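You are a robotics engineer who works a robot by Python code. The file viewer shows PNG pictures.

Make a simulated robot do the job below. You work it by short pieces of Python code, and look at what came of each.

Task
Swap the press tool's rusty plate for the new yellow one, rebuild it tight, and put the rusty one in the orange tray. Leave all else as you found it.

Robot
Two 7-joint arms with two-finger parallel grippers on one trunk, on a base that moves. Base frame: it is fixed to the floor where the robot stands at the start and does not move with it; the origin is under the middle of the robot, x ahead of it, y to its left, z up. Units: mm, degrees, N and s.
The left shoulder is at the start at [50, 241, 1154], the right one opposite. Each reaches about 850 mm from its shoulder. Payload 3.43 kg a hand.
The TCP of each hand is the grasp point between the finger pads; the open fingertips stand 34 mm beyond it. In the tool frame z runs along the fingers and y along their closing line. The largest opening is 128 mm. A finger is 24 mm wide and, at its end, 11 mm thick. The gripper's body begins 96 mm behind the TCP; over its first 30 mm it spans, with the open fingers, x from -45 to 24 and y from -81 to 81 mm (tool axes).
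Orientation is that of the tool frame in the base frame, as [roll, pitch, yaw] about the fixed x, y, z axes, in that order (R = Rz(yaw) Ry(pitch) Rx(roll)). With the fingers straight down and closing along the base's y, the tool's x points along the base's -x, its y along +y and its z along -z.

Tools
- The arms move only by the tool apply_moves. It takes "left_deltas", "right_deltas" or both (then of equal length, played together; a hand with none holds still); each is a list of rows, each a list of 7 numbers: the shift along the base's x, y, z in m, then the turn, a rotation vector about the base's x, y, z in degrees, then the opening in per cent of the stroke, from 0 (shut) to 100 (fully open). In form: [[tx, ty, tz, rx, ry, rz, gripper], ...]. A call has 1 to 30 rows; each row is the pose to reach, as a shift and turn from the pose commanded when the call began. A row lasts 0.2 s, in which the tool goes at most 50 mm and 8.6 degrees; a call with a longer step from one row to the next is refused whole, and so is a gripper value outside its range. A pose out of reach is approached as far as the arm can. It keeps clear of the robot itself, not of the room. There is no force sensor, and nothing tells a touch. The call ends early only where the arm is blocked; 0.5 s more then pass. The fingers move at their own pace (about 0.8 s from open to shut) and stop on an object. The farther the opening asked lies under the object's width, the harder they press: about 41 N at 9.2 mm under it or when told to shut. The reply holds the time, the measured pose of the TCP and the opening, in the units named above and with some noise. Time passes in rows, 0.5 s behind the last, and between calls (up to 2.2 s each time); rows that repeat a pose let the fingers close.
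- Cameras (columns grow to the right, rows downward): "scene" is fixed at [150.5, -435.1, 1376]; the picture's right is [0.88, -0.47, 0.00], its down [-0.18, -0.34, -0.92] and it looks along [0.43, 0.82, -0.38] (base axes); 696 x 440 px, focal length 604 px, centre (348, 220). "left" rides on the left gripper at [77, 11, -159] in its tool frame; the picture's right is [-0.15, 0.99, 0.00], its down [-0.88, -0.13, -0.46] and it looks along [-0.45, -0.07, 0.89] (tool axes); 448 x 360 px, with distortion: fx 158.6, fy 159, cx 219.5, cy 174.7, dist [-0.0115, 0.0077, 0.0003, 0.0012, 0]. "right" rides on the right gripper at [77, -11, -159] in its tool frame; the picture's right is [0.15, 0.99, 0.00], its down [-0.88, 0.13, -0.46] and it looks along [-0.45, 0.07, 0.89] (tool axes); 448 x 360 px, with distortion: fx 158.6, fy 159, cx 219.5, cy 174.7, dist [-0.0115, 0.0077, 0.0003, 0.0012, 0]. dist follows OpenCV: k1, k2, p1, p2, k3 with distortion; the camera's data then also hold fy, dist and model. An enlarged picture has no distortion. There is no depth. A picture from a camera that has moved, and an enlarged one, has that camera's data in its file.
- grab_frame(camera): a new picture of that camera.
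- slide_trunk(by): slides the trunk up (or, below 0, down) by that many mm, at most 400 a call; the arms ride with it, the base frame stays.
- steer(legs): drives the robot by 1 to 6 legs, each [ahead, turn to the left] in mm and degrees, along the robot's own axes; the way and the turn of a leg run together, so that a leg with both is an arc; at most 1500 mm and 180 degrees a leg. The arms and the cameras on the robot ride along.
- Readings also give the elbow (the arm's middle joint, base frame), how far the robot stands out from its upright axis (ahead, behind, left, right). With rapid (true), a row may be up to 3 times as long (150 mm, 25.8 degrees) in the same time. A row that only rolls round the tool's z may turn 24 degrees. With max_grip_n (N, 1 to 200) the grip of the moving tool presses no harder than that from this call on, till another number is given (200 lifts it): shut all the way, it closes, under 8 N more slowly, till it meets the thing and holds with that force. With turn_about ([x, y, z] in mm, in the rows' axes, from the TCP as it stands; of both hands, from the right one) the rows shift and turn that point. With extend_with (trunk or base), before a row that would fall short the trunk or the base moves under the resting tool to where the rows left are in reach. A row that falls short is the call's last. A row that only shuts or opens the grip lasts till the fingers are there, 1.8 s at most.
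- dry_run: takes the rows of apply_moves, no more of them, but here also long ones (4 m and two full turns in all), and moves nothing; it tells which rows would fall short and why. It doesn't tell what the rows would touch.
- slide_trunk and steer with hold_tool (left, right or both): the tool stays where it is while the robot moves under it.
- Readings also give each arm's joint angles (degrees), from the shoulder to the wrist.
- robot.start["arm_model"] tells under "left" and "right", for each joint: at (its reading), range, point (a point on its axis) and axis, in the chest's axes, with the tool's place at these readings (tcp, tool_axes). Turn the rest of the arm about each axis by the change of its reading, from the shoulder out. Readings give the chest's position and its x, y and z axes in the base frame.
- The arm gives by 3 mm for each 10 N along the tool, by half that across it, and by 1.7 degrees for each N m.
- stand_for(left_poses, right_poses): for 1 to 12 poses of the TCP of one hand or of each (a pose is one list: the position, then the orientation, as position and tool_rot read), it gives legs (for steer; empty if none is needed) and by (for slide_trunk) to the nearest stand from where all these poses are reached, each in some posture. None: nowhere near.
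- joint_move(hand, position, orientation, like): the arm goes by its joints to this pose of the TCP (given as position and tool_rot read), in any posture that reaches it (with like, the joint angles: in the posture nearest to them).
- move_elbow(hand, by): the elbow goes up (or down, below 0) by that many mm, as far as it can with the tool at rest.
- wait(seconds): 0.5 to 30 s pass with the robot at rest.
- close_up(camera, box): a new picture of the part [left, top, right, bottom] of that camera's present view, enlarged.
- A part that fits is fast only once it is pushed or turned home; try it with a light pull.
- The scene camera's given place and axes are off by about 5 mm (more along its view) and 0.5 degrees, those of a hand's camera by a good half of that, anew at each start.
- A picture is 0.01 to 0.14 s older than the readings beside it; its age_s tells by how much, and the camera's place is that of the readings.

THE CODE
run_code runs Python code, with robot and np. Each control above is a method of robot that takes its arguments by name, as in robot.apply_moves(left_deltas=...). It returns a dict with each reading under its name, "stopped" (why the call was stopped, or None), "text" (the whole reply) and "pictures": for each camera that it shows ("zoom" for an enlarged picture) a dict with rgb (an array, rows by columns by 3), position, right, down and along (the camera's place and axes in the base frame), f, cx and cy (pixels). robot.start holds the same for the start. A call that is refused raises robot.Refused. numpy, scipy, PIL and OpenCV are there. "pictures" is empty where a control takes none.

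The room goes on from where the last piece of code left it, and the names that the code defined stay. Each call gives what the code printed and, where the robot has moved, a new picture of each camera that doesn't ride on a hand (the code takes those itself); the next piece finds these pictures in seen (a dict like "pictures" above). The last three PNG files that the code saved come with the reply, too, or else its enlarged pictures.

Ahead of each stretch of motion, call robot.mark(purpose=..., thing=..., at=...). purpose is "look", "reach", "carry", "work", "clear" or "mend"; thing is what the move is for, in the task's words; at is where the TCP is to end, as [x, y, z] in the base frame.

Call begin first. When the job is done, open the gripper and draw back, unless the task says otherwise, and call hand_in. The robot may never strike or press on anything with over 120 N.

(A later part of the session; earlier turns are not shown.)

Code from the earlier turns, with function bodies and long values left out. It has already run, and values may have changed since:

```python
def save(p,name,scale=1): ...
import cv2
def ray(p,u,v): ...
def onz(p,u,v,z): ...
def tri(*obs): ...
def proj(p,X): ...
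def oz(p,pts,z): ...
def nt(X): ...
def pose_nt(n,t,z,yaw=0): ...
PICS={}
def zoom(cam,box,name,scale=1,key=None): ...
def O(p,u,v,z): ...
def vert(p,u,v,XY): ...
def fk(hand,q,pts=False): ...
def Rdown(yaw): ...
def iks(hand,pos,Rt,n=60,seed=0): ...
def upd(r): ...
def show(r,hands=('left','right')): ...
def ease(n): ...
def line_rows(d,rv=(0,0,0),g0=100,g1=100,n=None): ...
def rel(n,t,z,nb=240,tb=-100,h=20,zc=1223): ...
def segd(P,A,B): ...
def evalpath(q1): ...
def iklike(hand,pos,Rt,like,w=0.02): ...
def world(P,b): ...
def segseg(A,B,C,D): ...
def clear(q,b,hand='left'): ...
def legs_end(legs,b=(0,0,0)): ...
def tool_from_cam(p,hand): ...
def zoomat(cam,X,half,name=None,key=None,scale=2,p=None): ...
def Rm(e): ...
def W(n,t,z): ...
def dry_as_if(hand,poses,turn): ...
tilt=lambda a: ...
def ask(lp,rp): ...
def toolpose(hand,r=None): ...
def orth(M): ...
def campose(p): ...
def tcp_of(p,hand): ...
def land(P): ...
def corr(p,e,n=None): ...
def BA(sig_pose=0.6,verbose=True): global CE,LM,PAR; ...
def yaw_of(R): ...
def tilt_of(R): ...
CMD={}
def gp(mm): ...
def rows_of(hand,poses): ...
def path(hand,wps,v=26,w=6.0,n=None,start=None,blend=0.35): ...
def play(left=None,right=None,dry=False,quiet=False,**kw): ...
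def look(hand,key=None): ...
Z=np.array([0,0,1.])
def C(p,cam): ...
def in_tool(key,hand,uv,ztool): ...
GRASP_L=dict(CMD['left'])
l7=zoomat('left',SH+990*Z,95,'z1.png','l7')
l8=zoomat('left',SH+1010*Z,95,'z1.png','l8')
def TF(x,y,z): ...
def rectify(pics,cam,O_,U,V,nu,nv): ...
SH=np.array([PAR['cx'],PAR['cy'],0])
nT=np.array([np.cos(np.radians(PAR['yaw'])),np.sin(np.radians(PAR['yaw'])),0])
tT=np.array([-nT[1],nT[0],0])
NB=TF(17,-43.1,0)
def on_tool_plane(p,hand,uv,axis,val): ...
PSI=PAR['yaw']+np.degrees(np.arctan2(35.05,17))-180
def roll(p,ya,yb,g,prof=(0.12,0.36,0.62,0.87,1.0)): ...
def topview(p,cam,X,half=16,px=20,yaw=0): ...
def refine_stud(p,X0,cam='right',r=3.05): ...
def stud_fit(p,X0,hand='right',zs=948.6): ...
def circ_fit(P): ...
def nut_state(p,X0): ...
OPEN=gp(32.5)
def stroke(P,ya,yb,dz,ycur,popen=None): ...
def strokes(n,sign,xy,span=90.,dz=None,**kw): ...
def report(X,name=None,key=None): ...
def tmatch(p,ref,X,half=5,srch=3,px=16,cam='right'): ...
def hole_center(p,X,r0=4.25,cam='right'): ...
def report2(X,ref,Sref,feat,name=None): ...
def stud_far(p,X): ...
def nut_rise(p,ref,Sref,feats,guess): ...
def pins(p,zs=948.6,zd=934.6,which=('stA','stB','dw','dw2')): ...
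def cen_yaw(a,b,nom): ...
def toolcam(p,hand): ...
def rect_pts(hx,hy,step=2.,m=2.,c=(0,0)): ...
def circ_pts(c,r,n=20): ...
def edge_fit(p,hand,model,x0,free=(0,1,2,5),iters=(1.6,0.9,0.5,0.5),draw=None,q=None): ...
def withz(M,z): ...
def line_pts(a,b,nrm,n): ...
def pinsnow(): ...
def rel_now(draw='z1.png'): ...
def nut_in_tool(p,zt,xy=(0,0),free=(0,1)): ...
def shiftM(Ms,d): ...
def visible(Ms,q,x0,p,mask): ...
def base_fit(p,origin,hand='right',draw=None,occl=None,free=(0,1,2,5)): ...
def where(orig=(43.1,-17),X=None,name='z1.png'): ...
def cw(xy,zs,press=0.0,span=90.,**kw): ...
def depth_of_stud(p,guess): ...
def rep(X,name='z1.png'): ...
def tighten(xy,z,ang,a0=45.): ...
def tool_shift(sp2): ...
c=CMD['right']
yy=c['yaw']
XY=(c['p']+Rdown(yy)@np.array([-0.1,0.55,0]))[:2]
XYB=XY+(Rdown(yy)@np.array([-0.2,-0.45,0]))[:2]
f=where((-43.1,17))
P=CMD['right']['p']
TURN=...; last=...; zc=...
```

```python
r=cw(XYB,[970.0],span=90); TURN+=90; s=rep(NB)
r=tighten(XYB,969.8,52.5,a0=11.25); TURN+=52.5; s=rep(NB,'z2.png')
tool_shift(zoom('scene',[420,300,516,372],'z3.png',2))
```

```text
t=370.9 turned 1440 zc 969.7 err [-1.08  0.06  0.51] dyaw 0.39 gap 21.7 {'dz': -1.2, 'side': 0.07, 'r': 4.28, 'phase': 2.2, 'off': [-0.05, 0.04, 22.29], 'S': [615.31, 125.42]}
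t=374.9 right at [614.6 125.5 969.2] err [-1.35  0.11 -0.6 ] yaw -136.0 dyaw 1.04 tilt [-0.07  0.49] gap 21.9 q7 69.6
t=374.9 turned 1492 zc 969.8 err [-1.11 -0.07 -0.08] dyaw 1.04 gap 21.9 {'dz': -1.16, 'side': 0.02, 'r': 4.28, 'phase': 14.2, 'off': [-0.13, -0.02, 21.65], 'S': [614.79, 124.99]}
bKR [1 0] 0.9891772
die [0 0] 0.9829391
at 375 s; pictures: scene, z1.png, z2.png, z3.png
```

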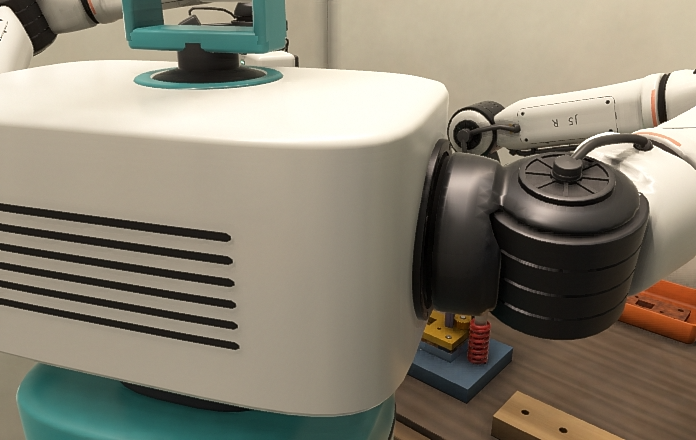

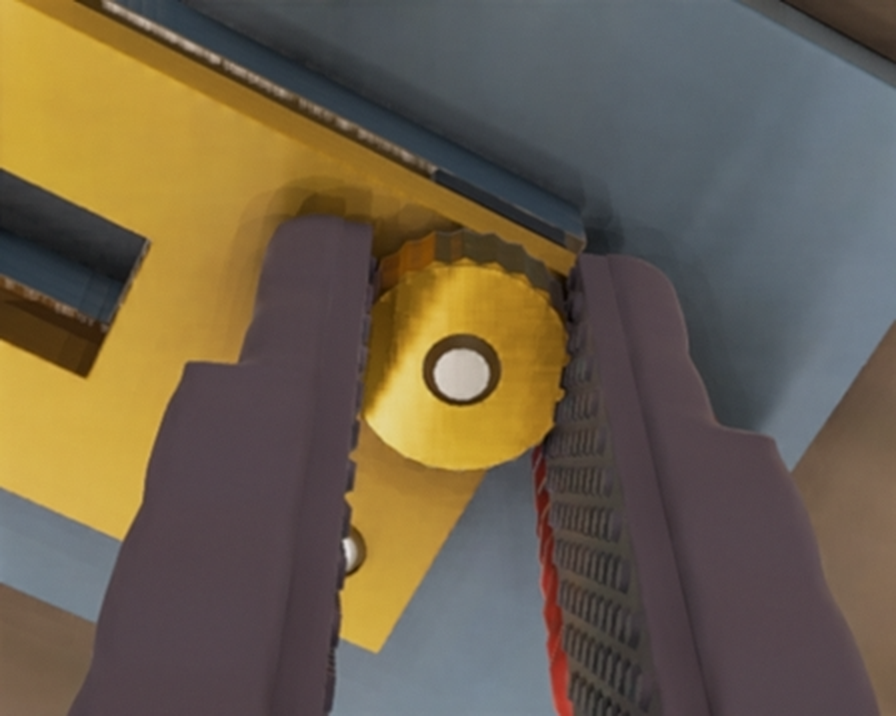

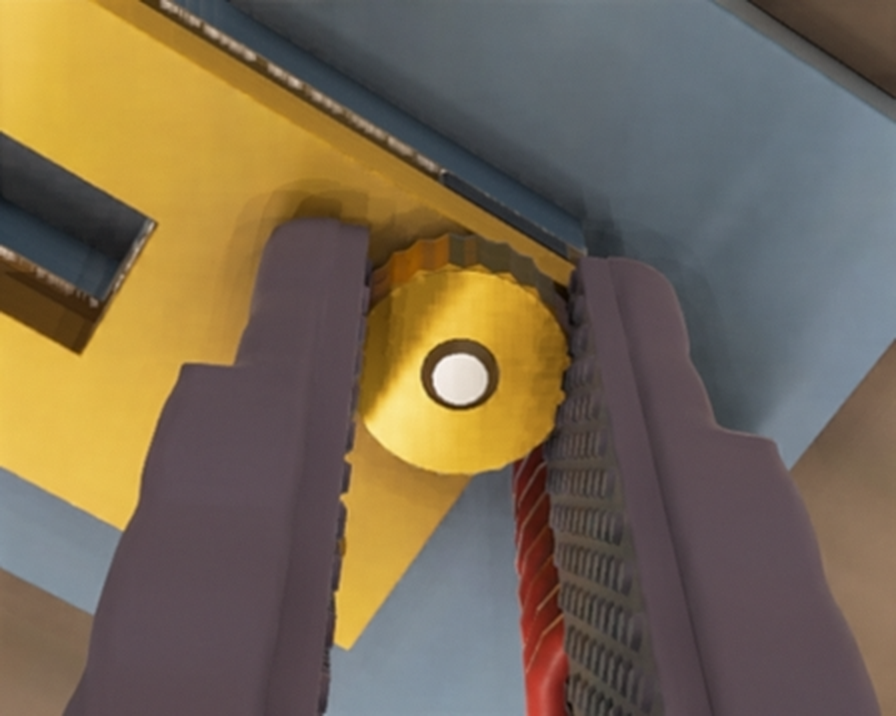

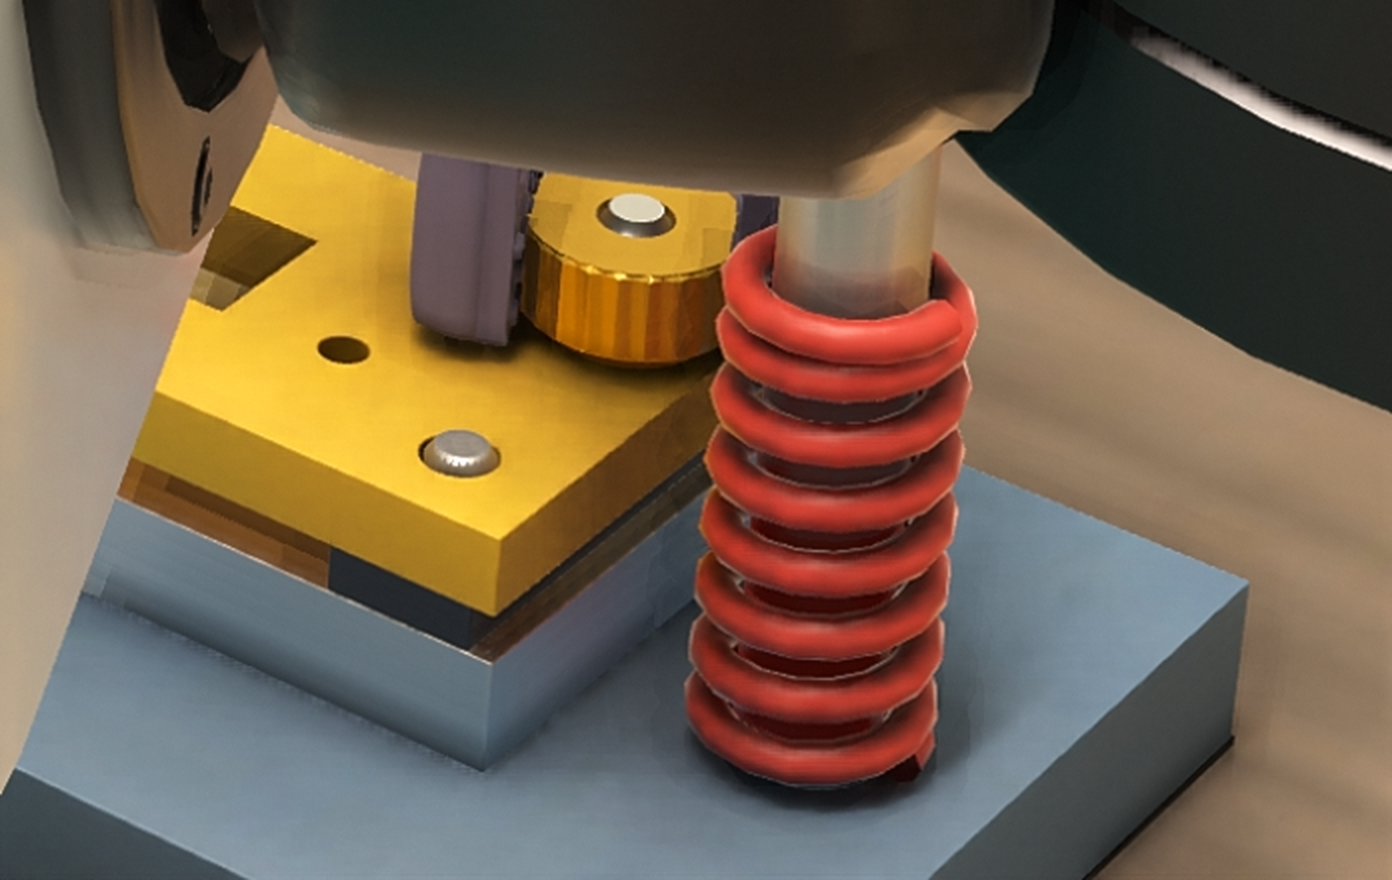

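```python
r=tighten(XYB,969.6,30,a0=-11.25); TURN+=30; s=rep(NB,'z2.png')
l10=zoom('left',[130,95,320,247],'z1.png',2,'l10')
TOPM=[withz(rect_pts(27.6,97,2,2),15.9),withz(rect_pts(27.6,54.9,2,2),0),withz(circ_pts((19.9,28.1),3.4,24),0)]
def top_fit(p,draw=None,free=range(6)):
    q=toolcam(p,'left'); im=p['rgb'].astype(int); r_,g_,b_=im[...,0],im[...,1],im[...,2]; purple=(r_>g_+2)&(b_>g_+8)
    bad=cv2.dilate(cv2.erode(purple.astype(np.uint8),np.ones((3,3),np.uint8)),np.ones((11,11),np.uint8))>0
    x0=np.array([0.8,0,49.5,0,0,0]); return edge_fit(p,'left',visible(TOPM,q,x0,p,bad),x0,free=free,iters=(1.5,0.9,0.5,0.5),draw=draw)
for k in ('l7','l8','l10'): print(k,top_fit(PICS[k],'z3.png'),top_fit(PICS[k],free=(0,1,2,5)))
```

```text
t=378.2 right at [615.3 125.5 971.1] err [-0.65  0.11  1.5 ] yaw -136.0 dyaw 1.34 tilt [0.07 0.21] gap 21.8 q7 69.7
t=378.2 turned 1522 zc 969.6 err [-0.86  0.47  0.98] dyaw 1.34 gap 21.8 {'dz': -1.19, 'side': 0.06, 'r': 4.24, 'phase': 13.9, 'off': [0.35, -0.08, 21.46], 'S': [615.0, 126.55]}
l7 (array([ 1.21, -0.11, 48.8 , -0.33, -0.41,  0.  ]), 0.28, 308) (array([ 1.14,  0.13, 48.96,  0.  ,  0.  ,  0.06]), 0.27, 296)
l8 (array([ 1.16, -0.05, 48.85, -0.15, -0.49,  0.03]), 0.26, 306) (array([ 1.12,  0.03, 48.85,  0.  ,  0.  ,  0.08]), 0.23, 296)
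l10 (array([ 1.11, -0.08, 49.59, -0.06, -0.31,  0.07]), 0.27, 311) (array([ 1.1 , -0.06, 49.61,  0.  ,  0.  ,  0.1 ]), 0.26, 302)
at 378 s; pictures: scene, z2.png, z1.png, z3.png
```

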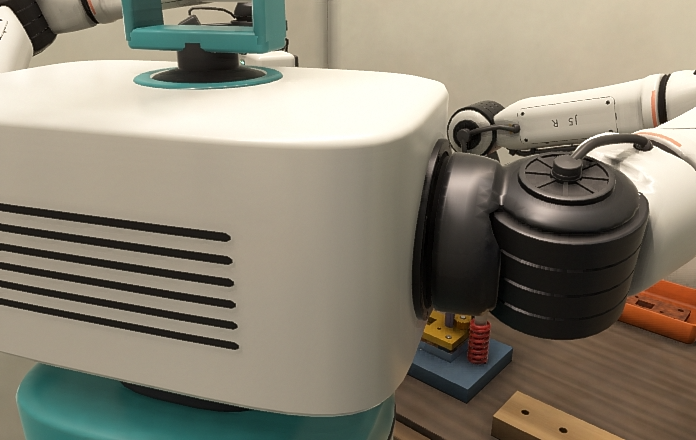

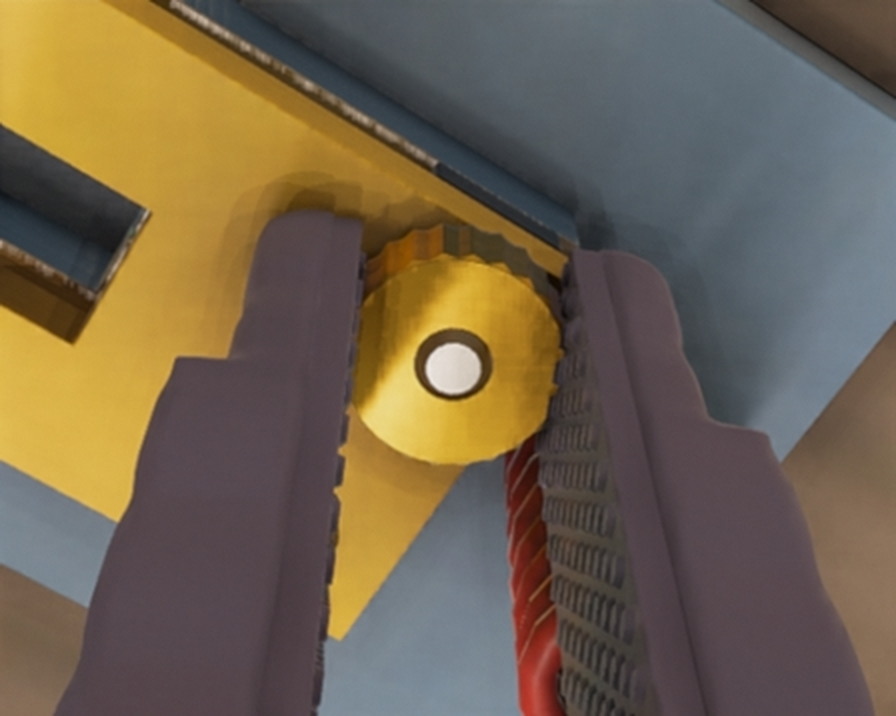

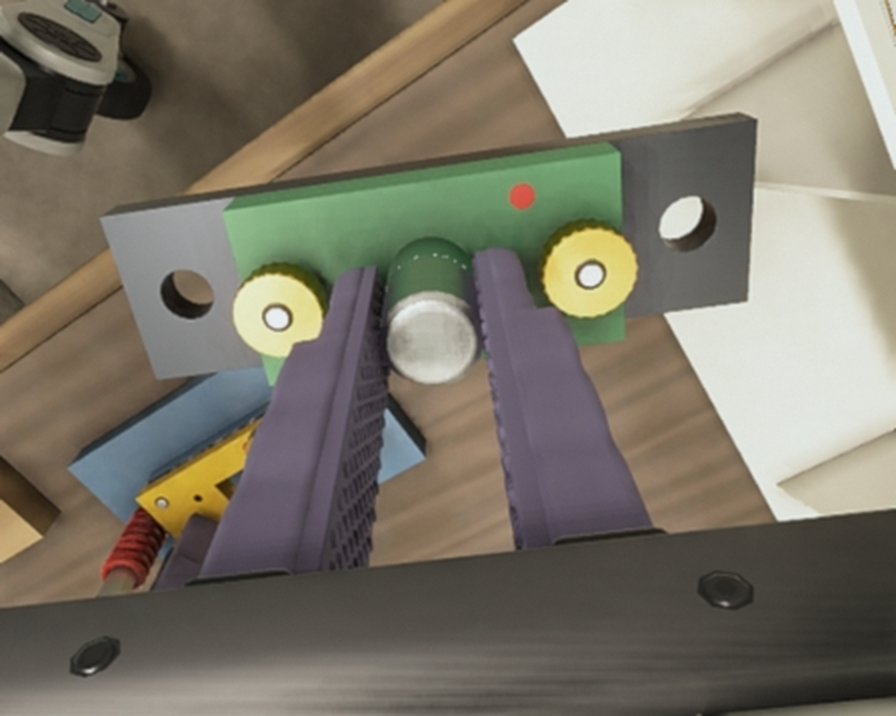

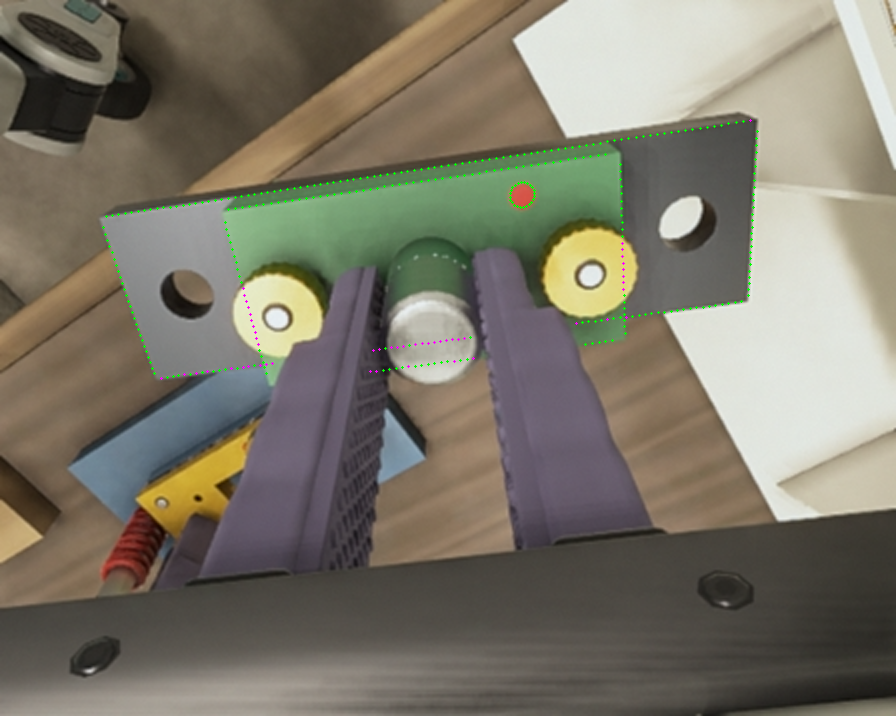

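```python
for k in ('l7','l8','l10'):
    print(k,'shank top',edge_fit(PICS[k],'left',[circ_pts((0,0),12.45,40)],[1.1,0,6,0,0,0],free=(1,2),iters=(1.2,0.8,0.5)))
c=CMD['right']; RW=W(600,-275,1065)
pr=[(c['p'],c['yaw'],OPEN)]; pr+=path('right',[(c['p']+80*Z,PSI-38,None),(RW,PAR['yaw']-180,gp(60))],v=26,w=5.6,blend=0.25,start=pr[-1])
GL=GRASP_L['p']; cl=CMD['left']
pl=[(cl['p'],cl['yaw'],0)]*8+path('left',[(GL+103*Z,GRASP_L['yaw'],None),(GL+50*Z,None,None)],v=21,blend=0.3)
for i,p in enumerate(pl): q_=pr[min(i,len(pr)-1)]; print(np.round(nt(p[0])),np.round(nt(q_[0])),round(q_[1]))
if play(left=pl,right=pr,dry=True):
    robot.mark(purpose='carry',thing='top of the press tool, back onto its pillars',at=[float(v_) for v_ in GL])
    play(left=pl,right=pr); look('left')
    l11=zoomat('left',SH+1030*Z,95,'z1.png','l11'); r11=zoomat('right',SH+980*Z,70,'z2.png','r11')
```

```text
l7 shank top (array([ 1.1 , -0.12,  5.11,  0.  ,  0.  ,  0.  ]), 0.38, 35)
l8 shank top (array([ 1.1 , -0.22,  5.26,  0.  ,  0.  ,  0.  ]), 0.38, 34)
l10 shank top (array([ 1.1 , -0.21,  6.16,  0.  ,  0.  ,  0.  ]), 0.43, 30)
[ 505.  152. 1145.] [621. -98. 970.] -136
[ 505.  152. 1145.] [621. -98. 983.] -135
[ 505.  152. 1145.] [ 621.  -98. 1001.] -135
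[ 505.  152. 1145.] [ 621.  -98. 1026.] -134
[ 505.  152. 1145.] [ 619. -114. 1051.] -135
[ 505.  152. 1145.] [ 615. -150. 1054.] -141
[ 505.  152. 1145.] [ 610. -187. 1057.] -146
[ 505.  152. 1145.] [ 607. -219. 1060.] -151
[ 509.  143. 1145.] [ 604. -244. 1062.] -154
[ 515.  132. 1145.] [ 602. -262. 1064.] -157
[ 521.  118. 1145.] [ 600. -275. 1065.] -159
[ 530.  100. 1145.] [ 600. -275. 1065.] -159
[ 540.   78. 1145.] [ 600. -275. 1065.] -159
[ 552.   54. 1145.] [ 600. -275. 1065.] -159
[ 565.   27. 1145.] [ 600. -275. 1065.] -159
[ 578.    1. 1145.] [ 600. -275. 1065.] -159
[ 590.  -24. 1145.] [ 600. -275. 1065.] -159
[ 600.  -46. 1144.] [ 600. -275. 1065.] -159
[ 605.  -56. 1130.] [ 600. -275. 1065.] -159
[ 605.  -56. 1114.] [ 600. -275. 1065.] -159
[ 605.  -56. 1102.] [ 600. -275. 1065.] -159
[ 605.  -56. 1092.] [ 600. -275. 1065.] -159
dry: every row is in reach
t=383.9 left at [ 585.9  159.4 1091.8] err [-0.08 -0.36 -0.2 ] yaw 21.1 dyaw -0.15 tilt [-0.15 -0.16] gap 24.5 q7 55.5
t=383.9 right at [ 658.7  -47.8 1063.9] err [ 0.39 -0.34 -1.1 ] yaw -158.9 dyaw 0.02 tilt [0.15 0.17] gap 60.3 q7 76.9
left pic pose err [-0.31 -0.77  0.26] dyaw -0.16 tilt [-0.1  -0.22]
at 384 s; pictures: scene, z1.png, z2.png
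```

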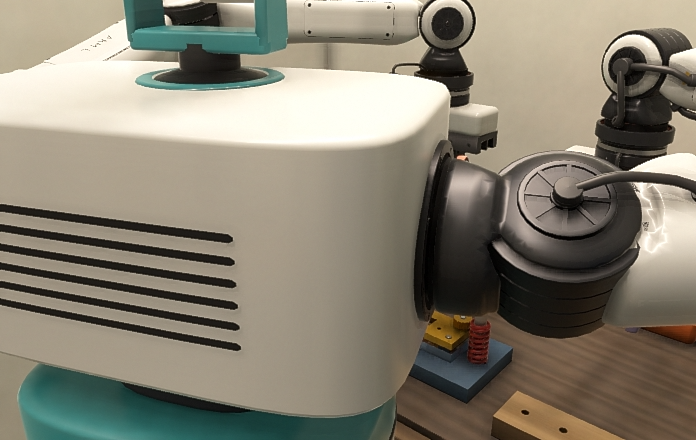

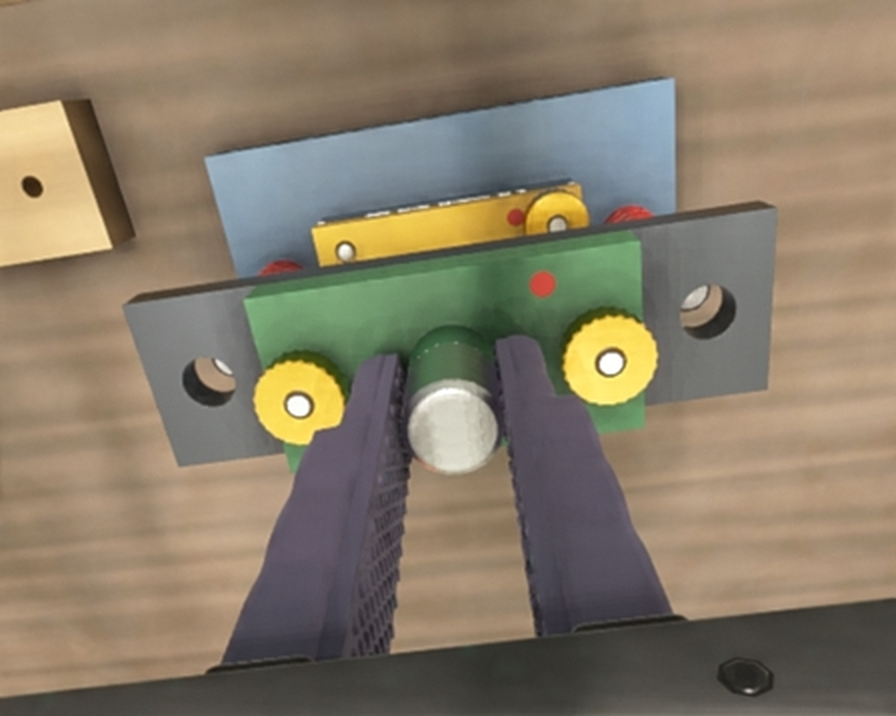

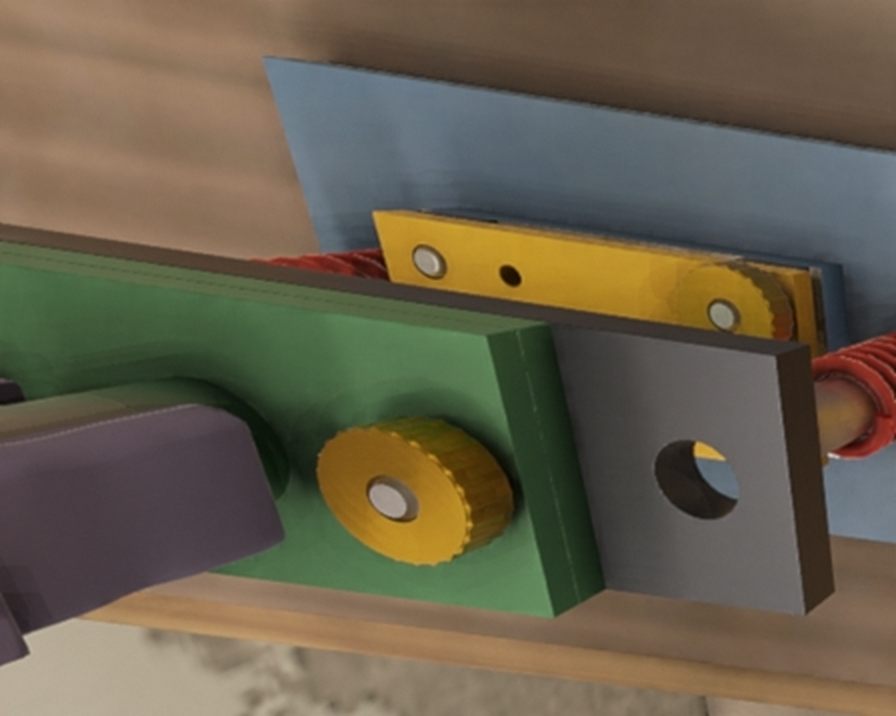

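```python
def baseL(p,draw=None):
    T,R=tcp_of(p,'left'); z=T[2]-904.2; xe=59.65-np.clip((z-138)*0.16+27,20,45)
    M=[line_pts((59.65,-96,0),(59.65,96,0),(1,0),70),line_pts((xe,99.9,0),(57,99.9,0),(0,1),25),line_pts((xe,-99.9,0),(57,-99.9,0),(0,-1),25)]
    return edge_fit(p,'left',M,[0.8,0,z,0,0,0],iters=(2.0,1.0,0.6,0.5),draw=draw)
def align(p,draw=None):
    b=baseL(p,draw); t=top_fit(p,free=(0,1,2,5)); d=b[0]-t[0]
    print('base',b,'top',t[0][[0,1,2,5]],'| base-top x,y,z,yaw',d[[0,1,2,5]]); return d
d7=align(l7); d8=align(l8); d=align(l11,'z1.png')
```

```text
base (array([  1.33,   0.43, 138.45,   0.  ,   0.  ,   0.04]), 0.22, 120) top [ 1.14  0.13 48.96  0.06] | base-top x,y,z,yaw [ 0.19  0.3  89.49 -0.02]
base (array([  1.13,   1.54, 167.65,   0.  ,   0.  ,   0.04]), 0.15, 115) top [ 1.12  0.03 48.85  0.08] | base-top x,y,z,yaw [  0.     1.51 118.8   -0.04]
base (array([  1.48,   1.25, 187.84,   0.  ,   0.  ,  -0.24]), 0.19, 117) top [ 1.18 -0.05 49.47  0.07] | base-top x,y,z,yaw [  0.3    1.31 138.36  -0.32]
at 384 s; pictures: z1.png
```

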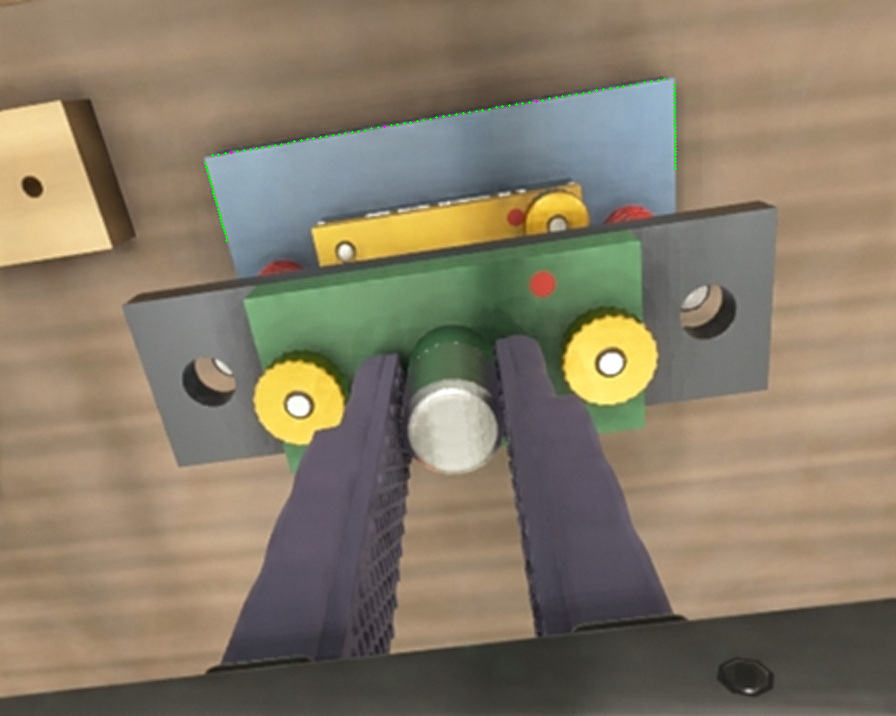

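```python
def pillar_rel(p,s,zp,arc=None,draw=None,ztop=None):
    q=toolcam(p,'left'); ztop=ztop or 65.4
    h=edge_fit(p,'left',[circ_pts((0,0),8.45,60)],[1.1,s*78.15,ztop,0,0,0],free=(0,1),iters=(1.2,0.7,0.4))
    a=np.radians(np.arange(0,360,4)); P=np.c_[6.35*np.cos(a),6.35*np.sin(a),0*a]; X=P+[1.1,s*78.15,zp]; o=q['position']
    hit=o+(X-o)*((ztop-o[2])/(zp-o[2])); ok=np.linalg.norm(hit[:,:2]-h[0][:2],axis=1)<7.2
    M=([tuple(v) for v in P[ok]],[(np.cos(t),np.sin(t)) for t in a[ok]])
    f=edge_fit(p,'left',[M],[1.1,s*78.15,zp,0,0,0],free=(0,1),iters=(1.2,0.7,0.4),draw=draw)
    print('side',s,'hole',h[0][:2],h[1:],'pillar',f[0][:2],f[1:],'pillar-hole',f[0][:2]-h[0][:2]); return f[0][:2]-h[0][:2]
for s in (1,-1): pillar_rel(l8,s,167.65-98.5,ztop=64.8)
for s,nm in ((1,'z1.png'),(-1,'z2.png')):
    p=zoomat('left',TF(0,s*78,1020),38); pillar_rel(p,s,187.84-98.5,draw=nm)
for k in ('l8','l11'):
    p=PICS[k]; zb=167.65 if k=='l8' else 187.84
    print(k,'dowel',edge_fit(p,'left',[circ_pts((0,0),3.05,30)],[18.1,-43.1,zb-30.6,0,0,0],free=(0,1),iters=(1.6,0.7,0.4)))
```

```text
side 1 hole [ 1.   77.85] (0.3, 45) pillar [ 0.46 78.7 ] (0.23, 55) pillar-hole [-0.54  0.86]
side -1 hole [  1.22 -77.56] (0.28, 51) pillar [  0.99 -77.65] (0.24, 58) pillar-hole [-0.23 -0.09]
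side 1 hole [ 0.79 77.93] (0.26, 59) pillar [ 1.52 78.61] (0.17, 23) pillar-hole [0.73 0.69]
side -1 hole [  0.86 -78.01] (0.38, 60) pillar [  0.71 -76.57] (0.2, 17) pillar-hole [-0.15  1.43]
l8 dowel (array([ 17.63, -41.65, 137.05,   0.  ,   0.  ,   0.  ]), 0.42, 23)
l11 dowel (array([ 17.97, -41.79, 157.24,   0.  ,   0.  ,   0.  ]), 0.26, 25)
at 384 s; pictures: z1.png, z2.png
```

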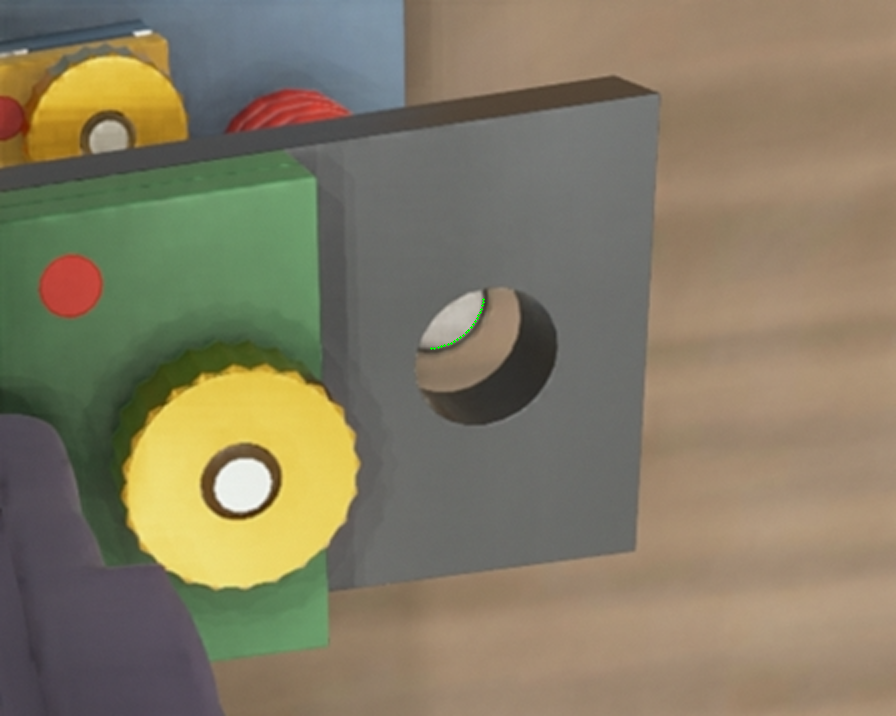

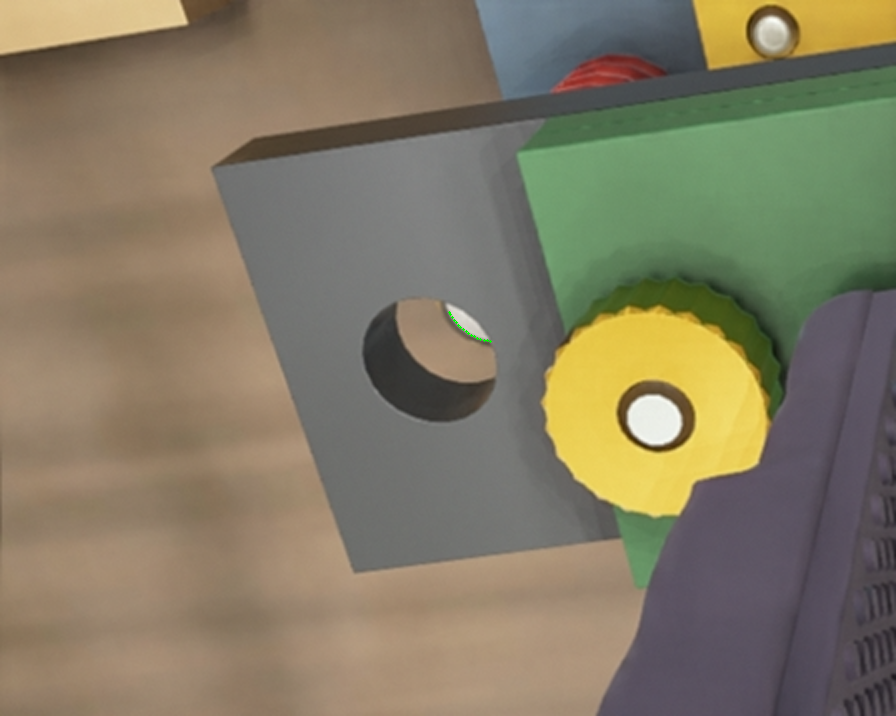

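```python
YL=GRASP_L['yaw']+0.3; GX=(GL+0.5*nT+0.15*tT)[:2]
play(left=[(np.r_[GX,z],YL,0) for z in (1088.5,1085,1082.5,1080.5,1079,1077.5)]); look('left')
def checkL():
    p=zoomat('left',SH+(CMD['left']['p'][2]-62)*Z,95,'z1.png'); d=align(p); zb=baseL(p)[0][2]
    print('lift above seat',round(d[2]-d7[2],1),'cmd lift',round(CMD['left']['p'][2]-1042.8,1))
    if zb-98.5>66:
        for s in (1,-1): pillar_rel(zoomat('left',TF(0,s*78,1005),38),s,zb-98.5)
    return d[2]-d7[2]
h=checkL()
```

```text
t=385.6 left at [ 586.4  161.  1079.5] err [0.01 0.92 2.  ] yaw 21.4 dyaw -0.05 tilt [-0.93 -0.36] gap 24.5 q7 55.8
left pic pose err [-0.2   0.38  2.03] dyaw 0.06 tilt [-0.83 -0.36]
base (array([-23.21, 132.54, 198.37,   0.  ,   0.  ,  14.71]), 0.0, 1) top [ 1.27 -0.6  49.11 -0.01] | base-top x,y,z,yaw [-24.47 133.14 149.26  14.72]
lift above seat 59.8 cmd lift 34.7
Traceback (most recent call last):
  File "code95", line 10, in <module>
    h=checkL()
  File "code95", line 8, in checkL
    for s in (1,-1): pillar_rel(zoomat('left',TF(0,s*78,1005),38),s,zb-98.5)
                     ~~~~~~~~~~^^^^^^^^^^^^^^^^^^^^^^^^^^^^^^^^^^^^^^^^^^^^^
  File "code94", line 8, in pillar_rel
    f=edge_fit(p,'left',[M],[1.1,s*78.15,zp,0,0,0],free=(0,1),iters=(1.2,0.7,0.4),draw=draw)
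  File "code63", line 17, in edge_fit
    if P.shape[1]==2: P=np.c_[P,np.zeros(len(P))]
       ~~~~~~~^^^
IndexError: tuple index out of range
at 386 s; pictures: scene, z1.png
```

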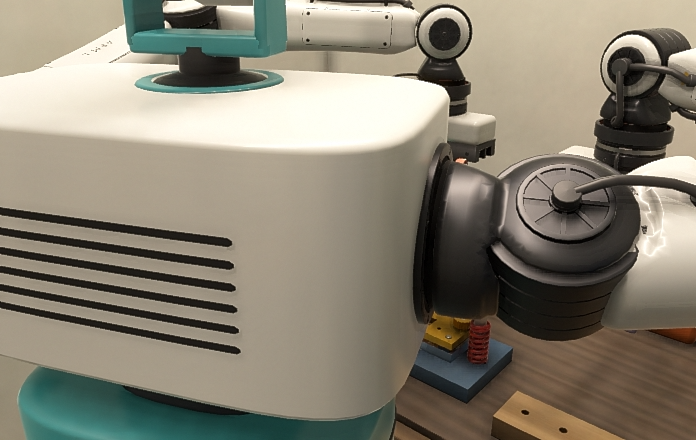

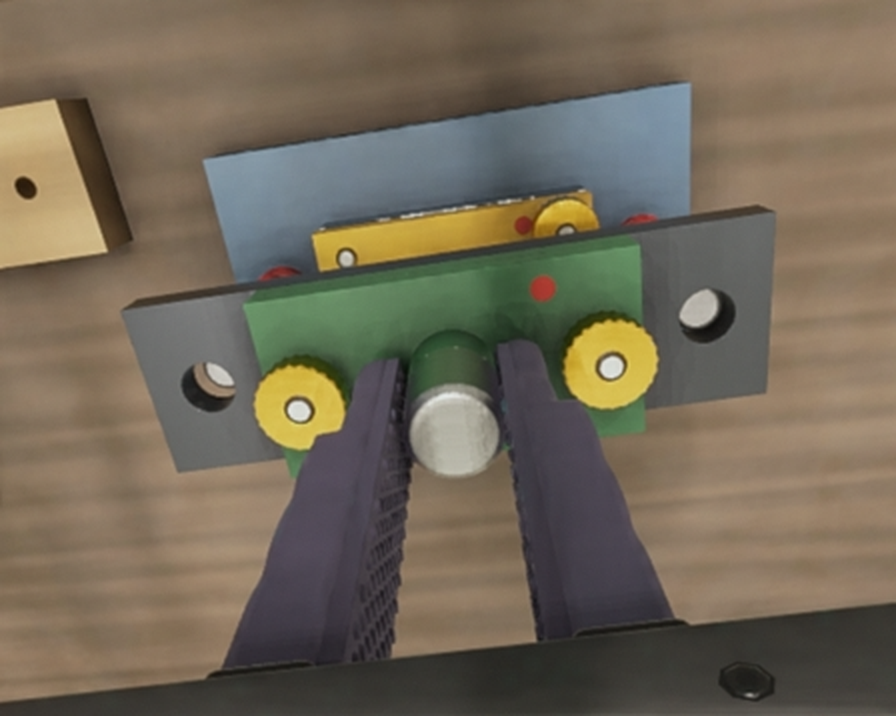

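```python
def baseL(p,draw=None):
    T,R=tcp_of(p,'left'); z=T[2]-904.2; xe=59.65-np.clip((z-138)*0.16+27,20,45); o=R.T@(SH+904.2*Z-T)
    M=[line_pts((59.65,-96,0),(59.65,96,0),(1,0),70),line_pts((xe,99.9,0),(57,99.9,0),(0,1),25),line_pts((xe,-99.9,0),(57,-99.9,0),(0,-1),25)]
    return edge_fit(p,'left',M,[o[0],o[1]+1,z,0,0,0],iters=(3.0,1.5,0.6,0.5),draw=draw)
p=zoomat('left',SH+1015*Z,95); d=align(p); print(top_fit(p))
pa=zoomat('left',TF(0,78,1005),38,'z1.png'); pb=zoomat('left',TF(0,-78,1005),38,'z2.png')
zb=baseL(p)[0][2]
pillar_rel(pa,1,zb-98.5-1.2,ztop=66); pillar_rel(pb,-1,zb-98.5+1.2,ztop=64.2)
zoomat('right',TF(0,-78,1005),38,'z3.png')
```

```text
base (array([  1.98,   3.75, 176.22,   0.  ,   0.  ,   0.24]), 0.16, 114) top [ 1.19 -0.62 49.14 -0.02] | base-top x,y,z,yaw [  0.79   4.37 127.08   0.26]
(array([ 1.17, -0.4 , 49.37,  0.37, -0.41,  0.04]), 0.27, 298)
side 1 hole [ 0.9  77.51] (0.45, 58) pillar [ 1.29 77.62] (0.47, 40) pillar-hole [0.39 0.1 ]
side -1 hole [  1.12 -78.18] (0.3, 60) pillar [  2.43 -76.2 ] (0.19, 28) pillar-hole [1.31 1.98]
at 386 s; pictures: z1.png, z2.png, z3.png
```

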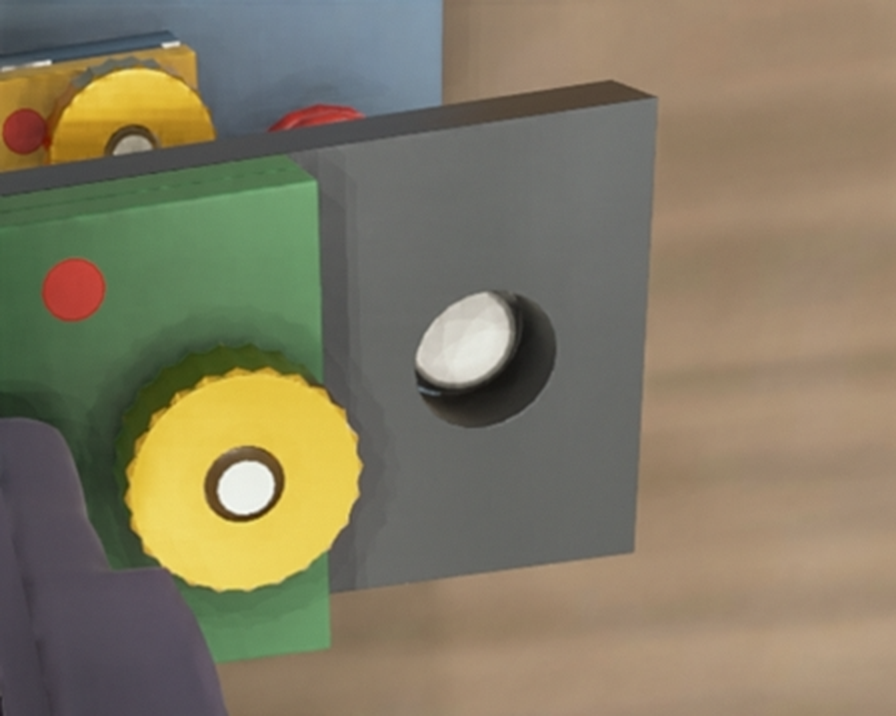

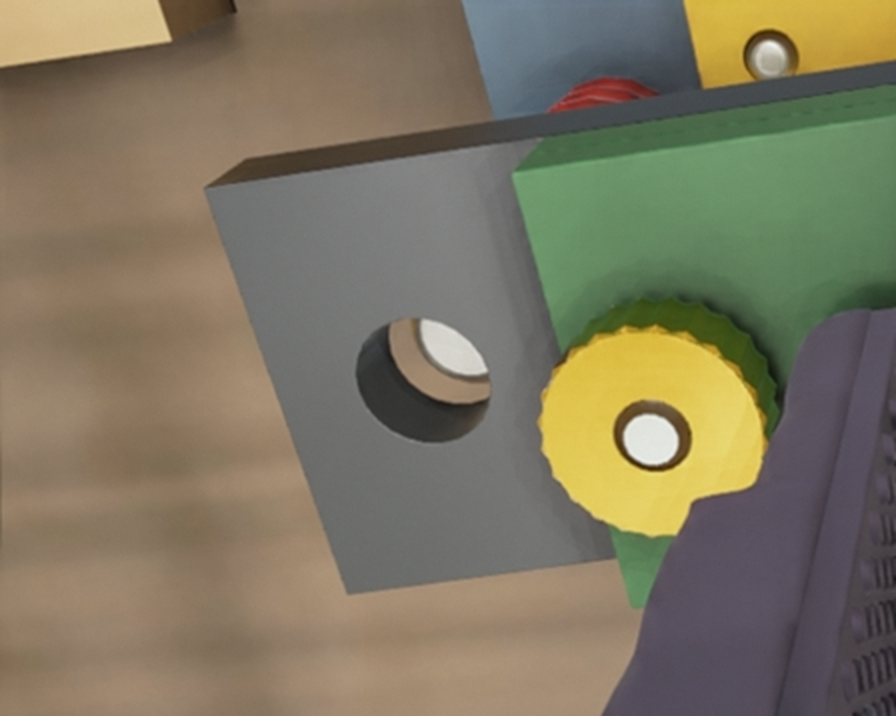

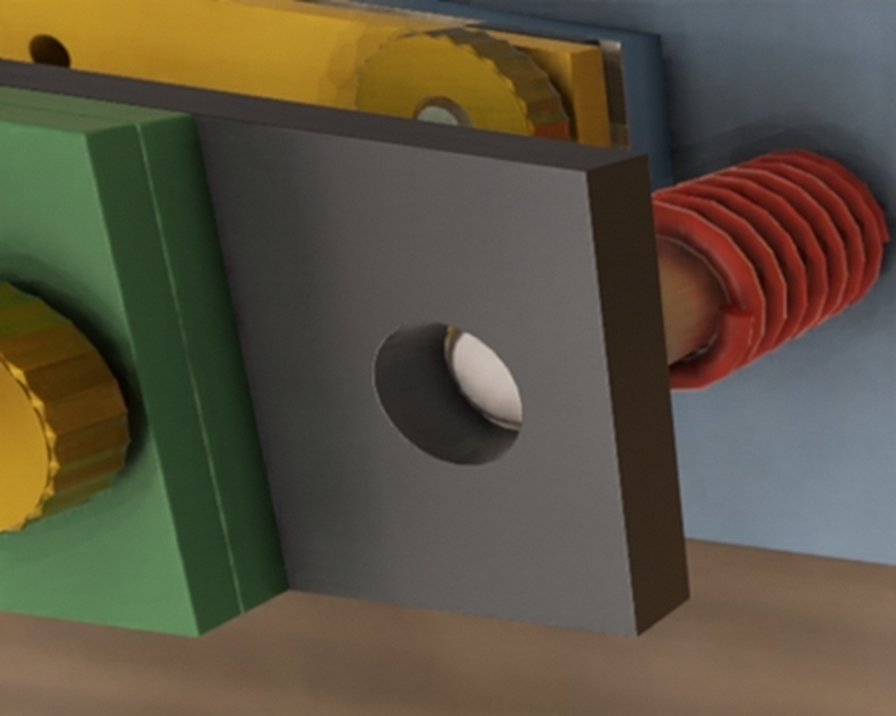

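```python
robot.mark(purpose='mend',thing='top of the press tool, onto its pillars',at=[float(v_) for v_ in GL])
dv=(-0.8*nT+0.5*tT)[:2]
play(left=[(np.r_[GX+dv*s,1078.0],YL-0.4*s,0) for s in (0.25,0.5,0.75,1.0)]); look('left')
p=zoomat('left',SH+1015*Z,95); d=align(p); print(top_fit(p))
pa=zoomat('left',TF(0,78,1005),38,'z1.png'); pb=zoomat('left',TF(0,-78,1005),38,'z2.png')
zb=baseL(p)[0][2]; pillar_rel(pa,1,zb-98.5); pillar_rel(pb,-1,zb-98.5)
```

```text
t=386.4 left at [ 586.7  159.4 1080.2] err [ 1.23 -0.86  2.2 ] yaw 21.0 dyaw 0.05 tilt [-0.43 -0.27] gap 24.5 q7 55.6
left pic pose err [-0.5  -0.69  1.1 ] dyaw -0.03 tilt [-0.67 -0.37]
base (array([  1.42,   3.17, 177.02,   0.  ,   0.  ,  -0.23]), 0.18, 115) top [ 1.2  -0.64 49.39 -0.  ] | base-top x,y,z,yaw [  0.22   3.81 127.64  -0.23]
(array([ 1.17, -0.41, 49.48,  0.32, -0.1 ,  0.07]), 0.25, 300)
side 1 hole [ 1.16 77.2 ] (0.45, 55) pillar [ 0.92 77.98] (0.34, 41) pillar-hole [-0.24  0.78]
side -1 hole [  0.74 -78.67] (0.2, 60) pillar [  2.45 -76.11] (0.18, 30) pillar-hole [1.71 2.56]
at 386 s; pictures: scene, z1.png, z2.png
```

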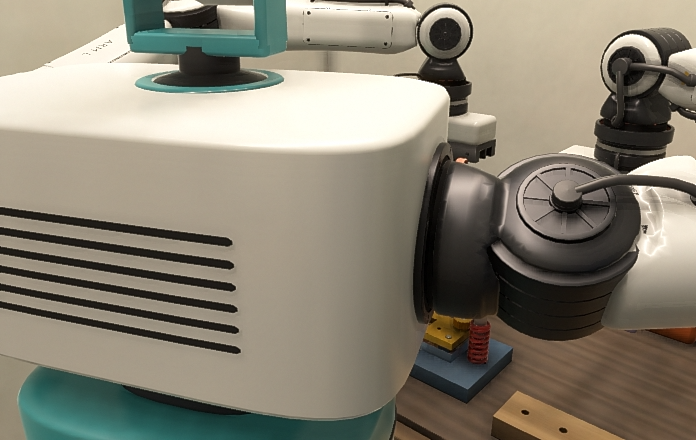

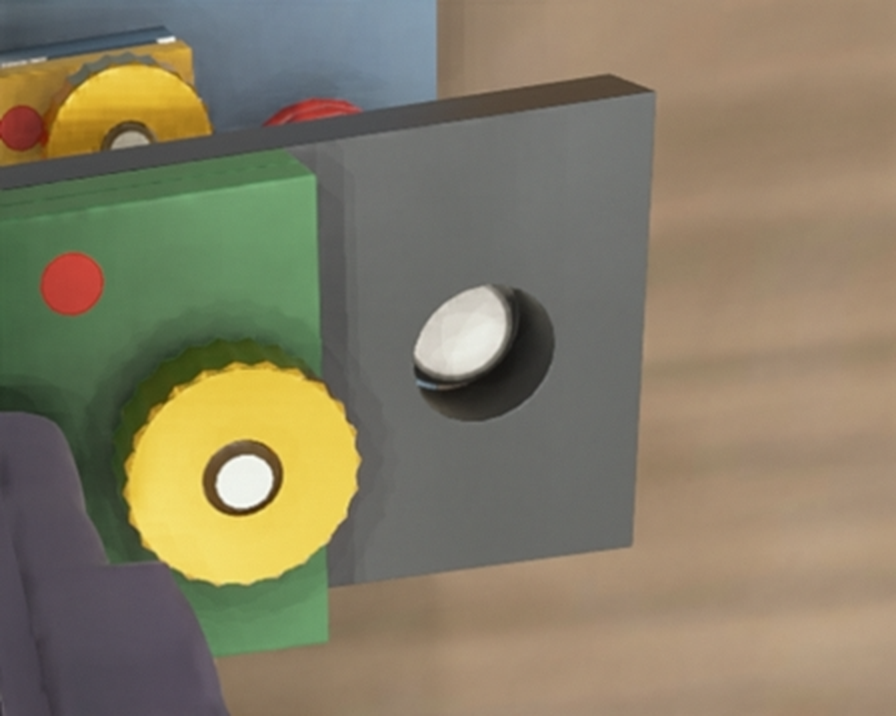

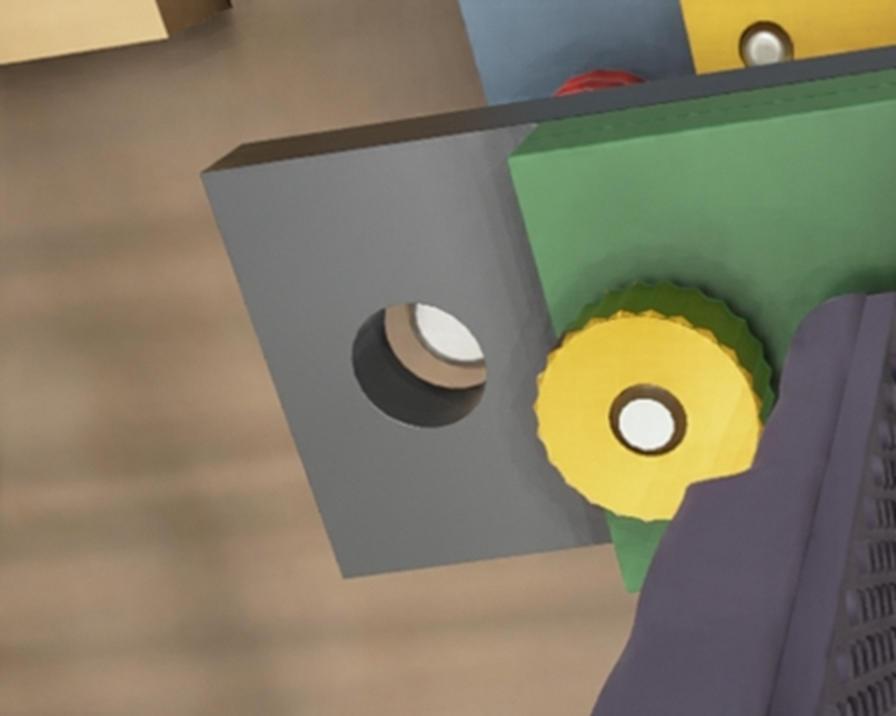

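```python
c=CMD['left']; G2=c['p'][:2]+(0.6*tT)[:2]; YL=c['yaw']+0.15
play(left=[(np.r_[c['p'][:2],1081],c['yaw'],0),(np.r_[G2,1083.5],YL,0),(np.r_[G2,1083],YL,0)]); look('left')
def measureL():
    p=zoomat('left',SH+1015*Z,95); d=align(p); t6=top_fit(p)[0]; print('top6',t6); zb=baseL(p)[0][2]
    out=[]
    for s,nm in ((1,'z1.png'),(-1,'z2.png')):
        pp=zoomat('left',TF(0,s*78,1005),38,nm); out.append(pillar_rel(pp,s,zb-98.5))
    print('lift',d[2]-d7[2],'mean',np.mean(out,0)); return pp
measureL(); zoomat('right',TF(0,-78,1005),38,'z3.png');
```

```text
t=387.2 left at [ 584.8  161.3 1082.5] err [-0.45  0.48 -0.5 ] yaw 21.1 dyaw -0.30 tilt [0.15 0.16] gap 24.5 q7 55.6
left pic pose err [-0.36 -0.69  0.63] dyaw -0.22 tilt [0.06 0.06]
base (array([  0.77,  -0.33, 179.7 ,   0.  ,   0.  ,  -0.31]), 0.18, 113) top [ 1.14 -0.44 49.5  -0.  ] | base-top x,y,z,yaw [ -0.38   0.11 130.2   -0.31]
top6 [ 1.17 -0.38 49.42  0.17 -0.4   0.02]
side 1 hole [ 1.06 77.46] (0.37, 58) pillar [ 1.33 77.33] (0.45, 36) pillar-hole [ 0.26 -0.13]
side -1 hole [  0.84 -78.45] (0.27, 58) pillar [  0.16 -77.95] (0.21, 30) pillar-hole [-0.69  0.5 ]
lift 40.71195760492927 mean [-0.21  0.18]
at 387 s; pictures: scene, z1.png, z2.png, z3.png
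```

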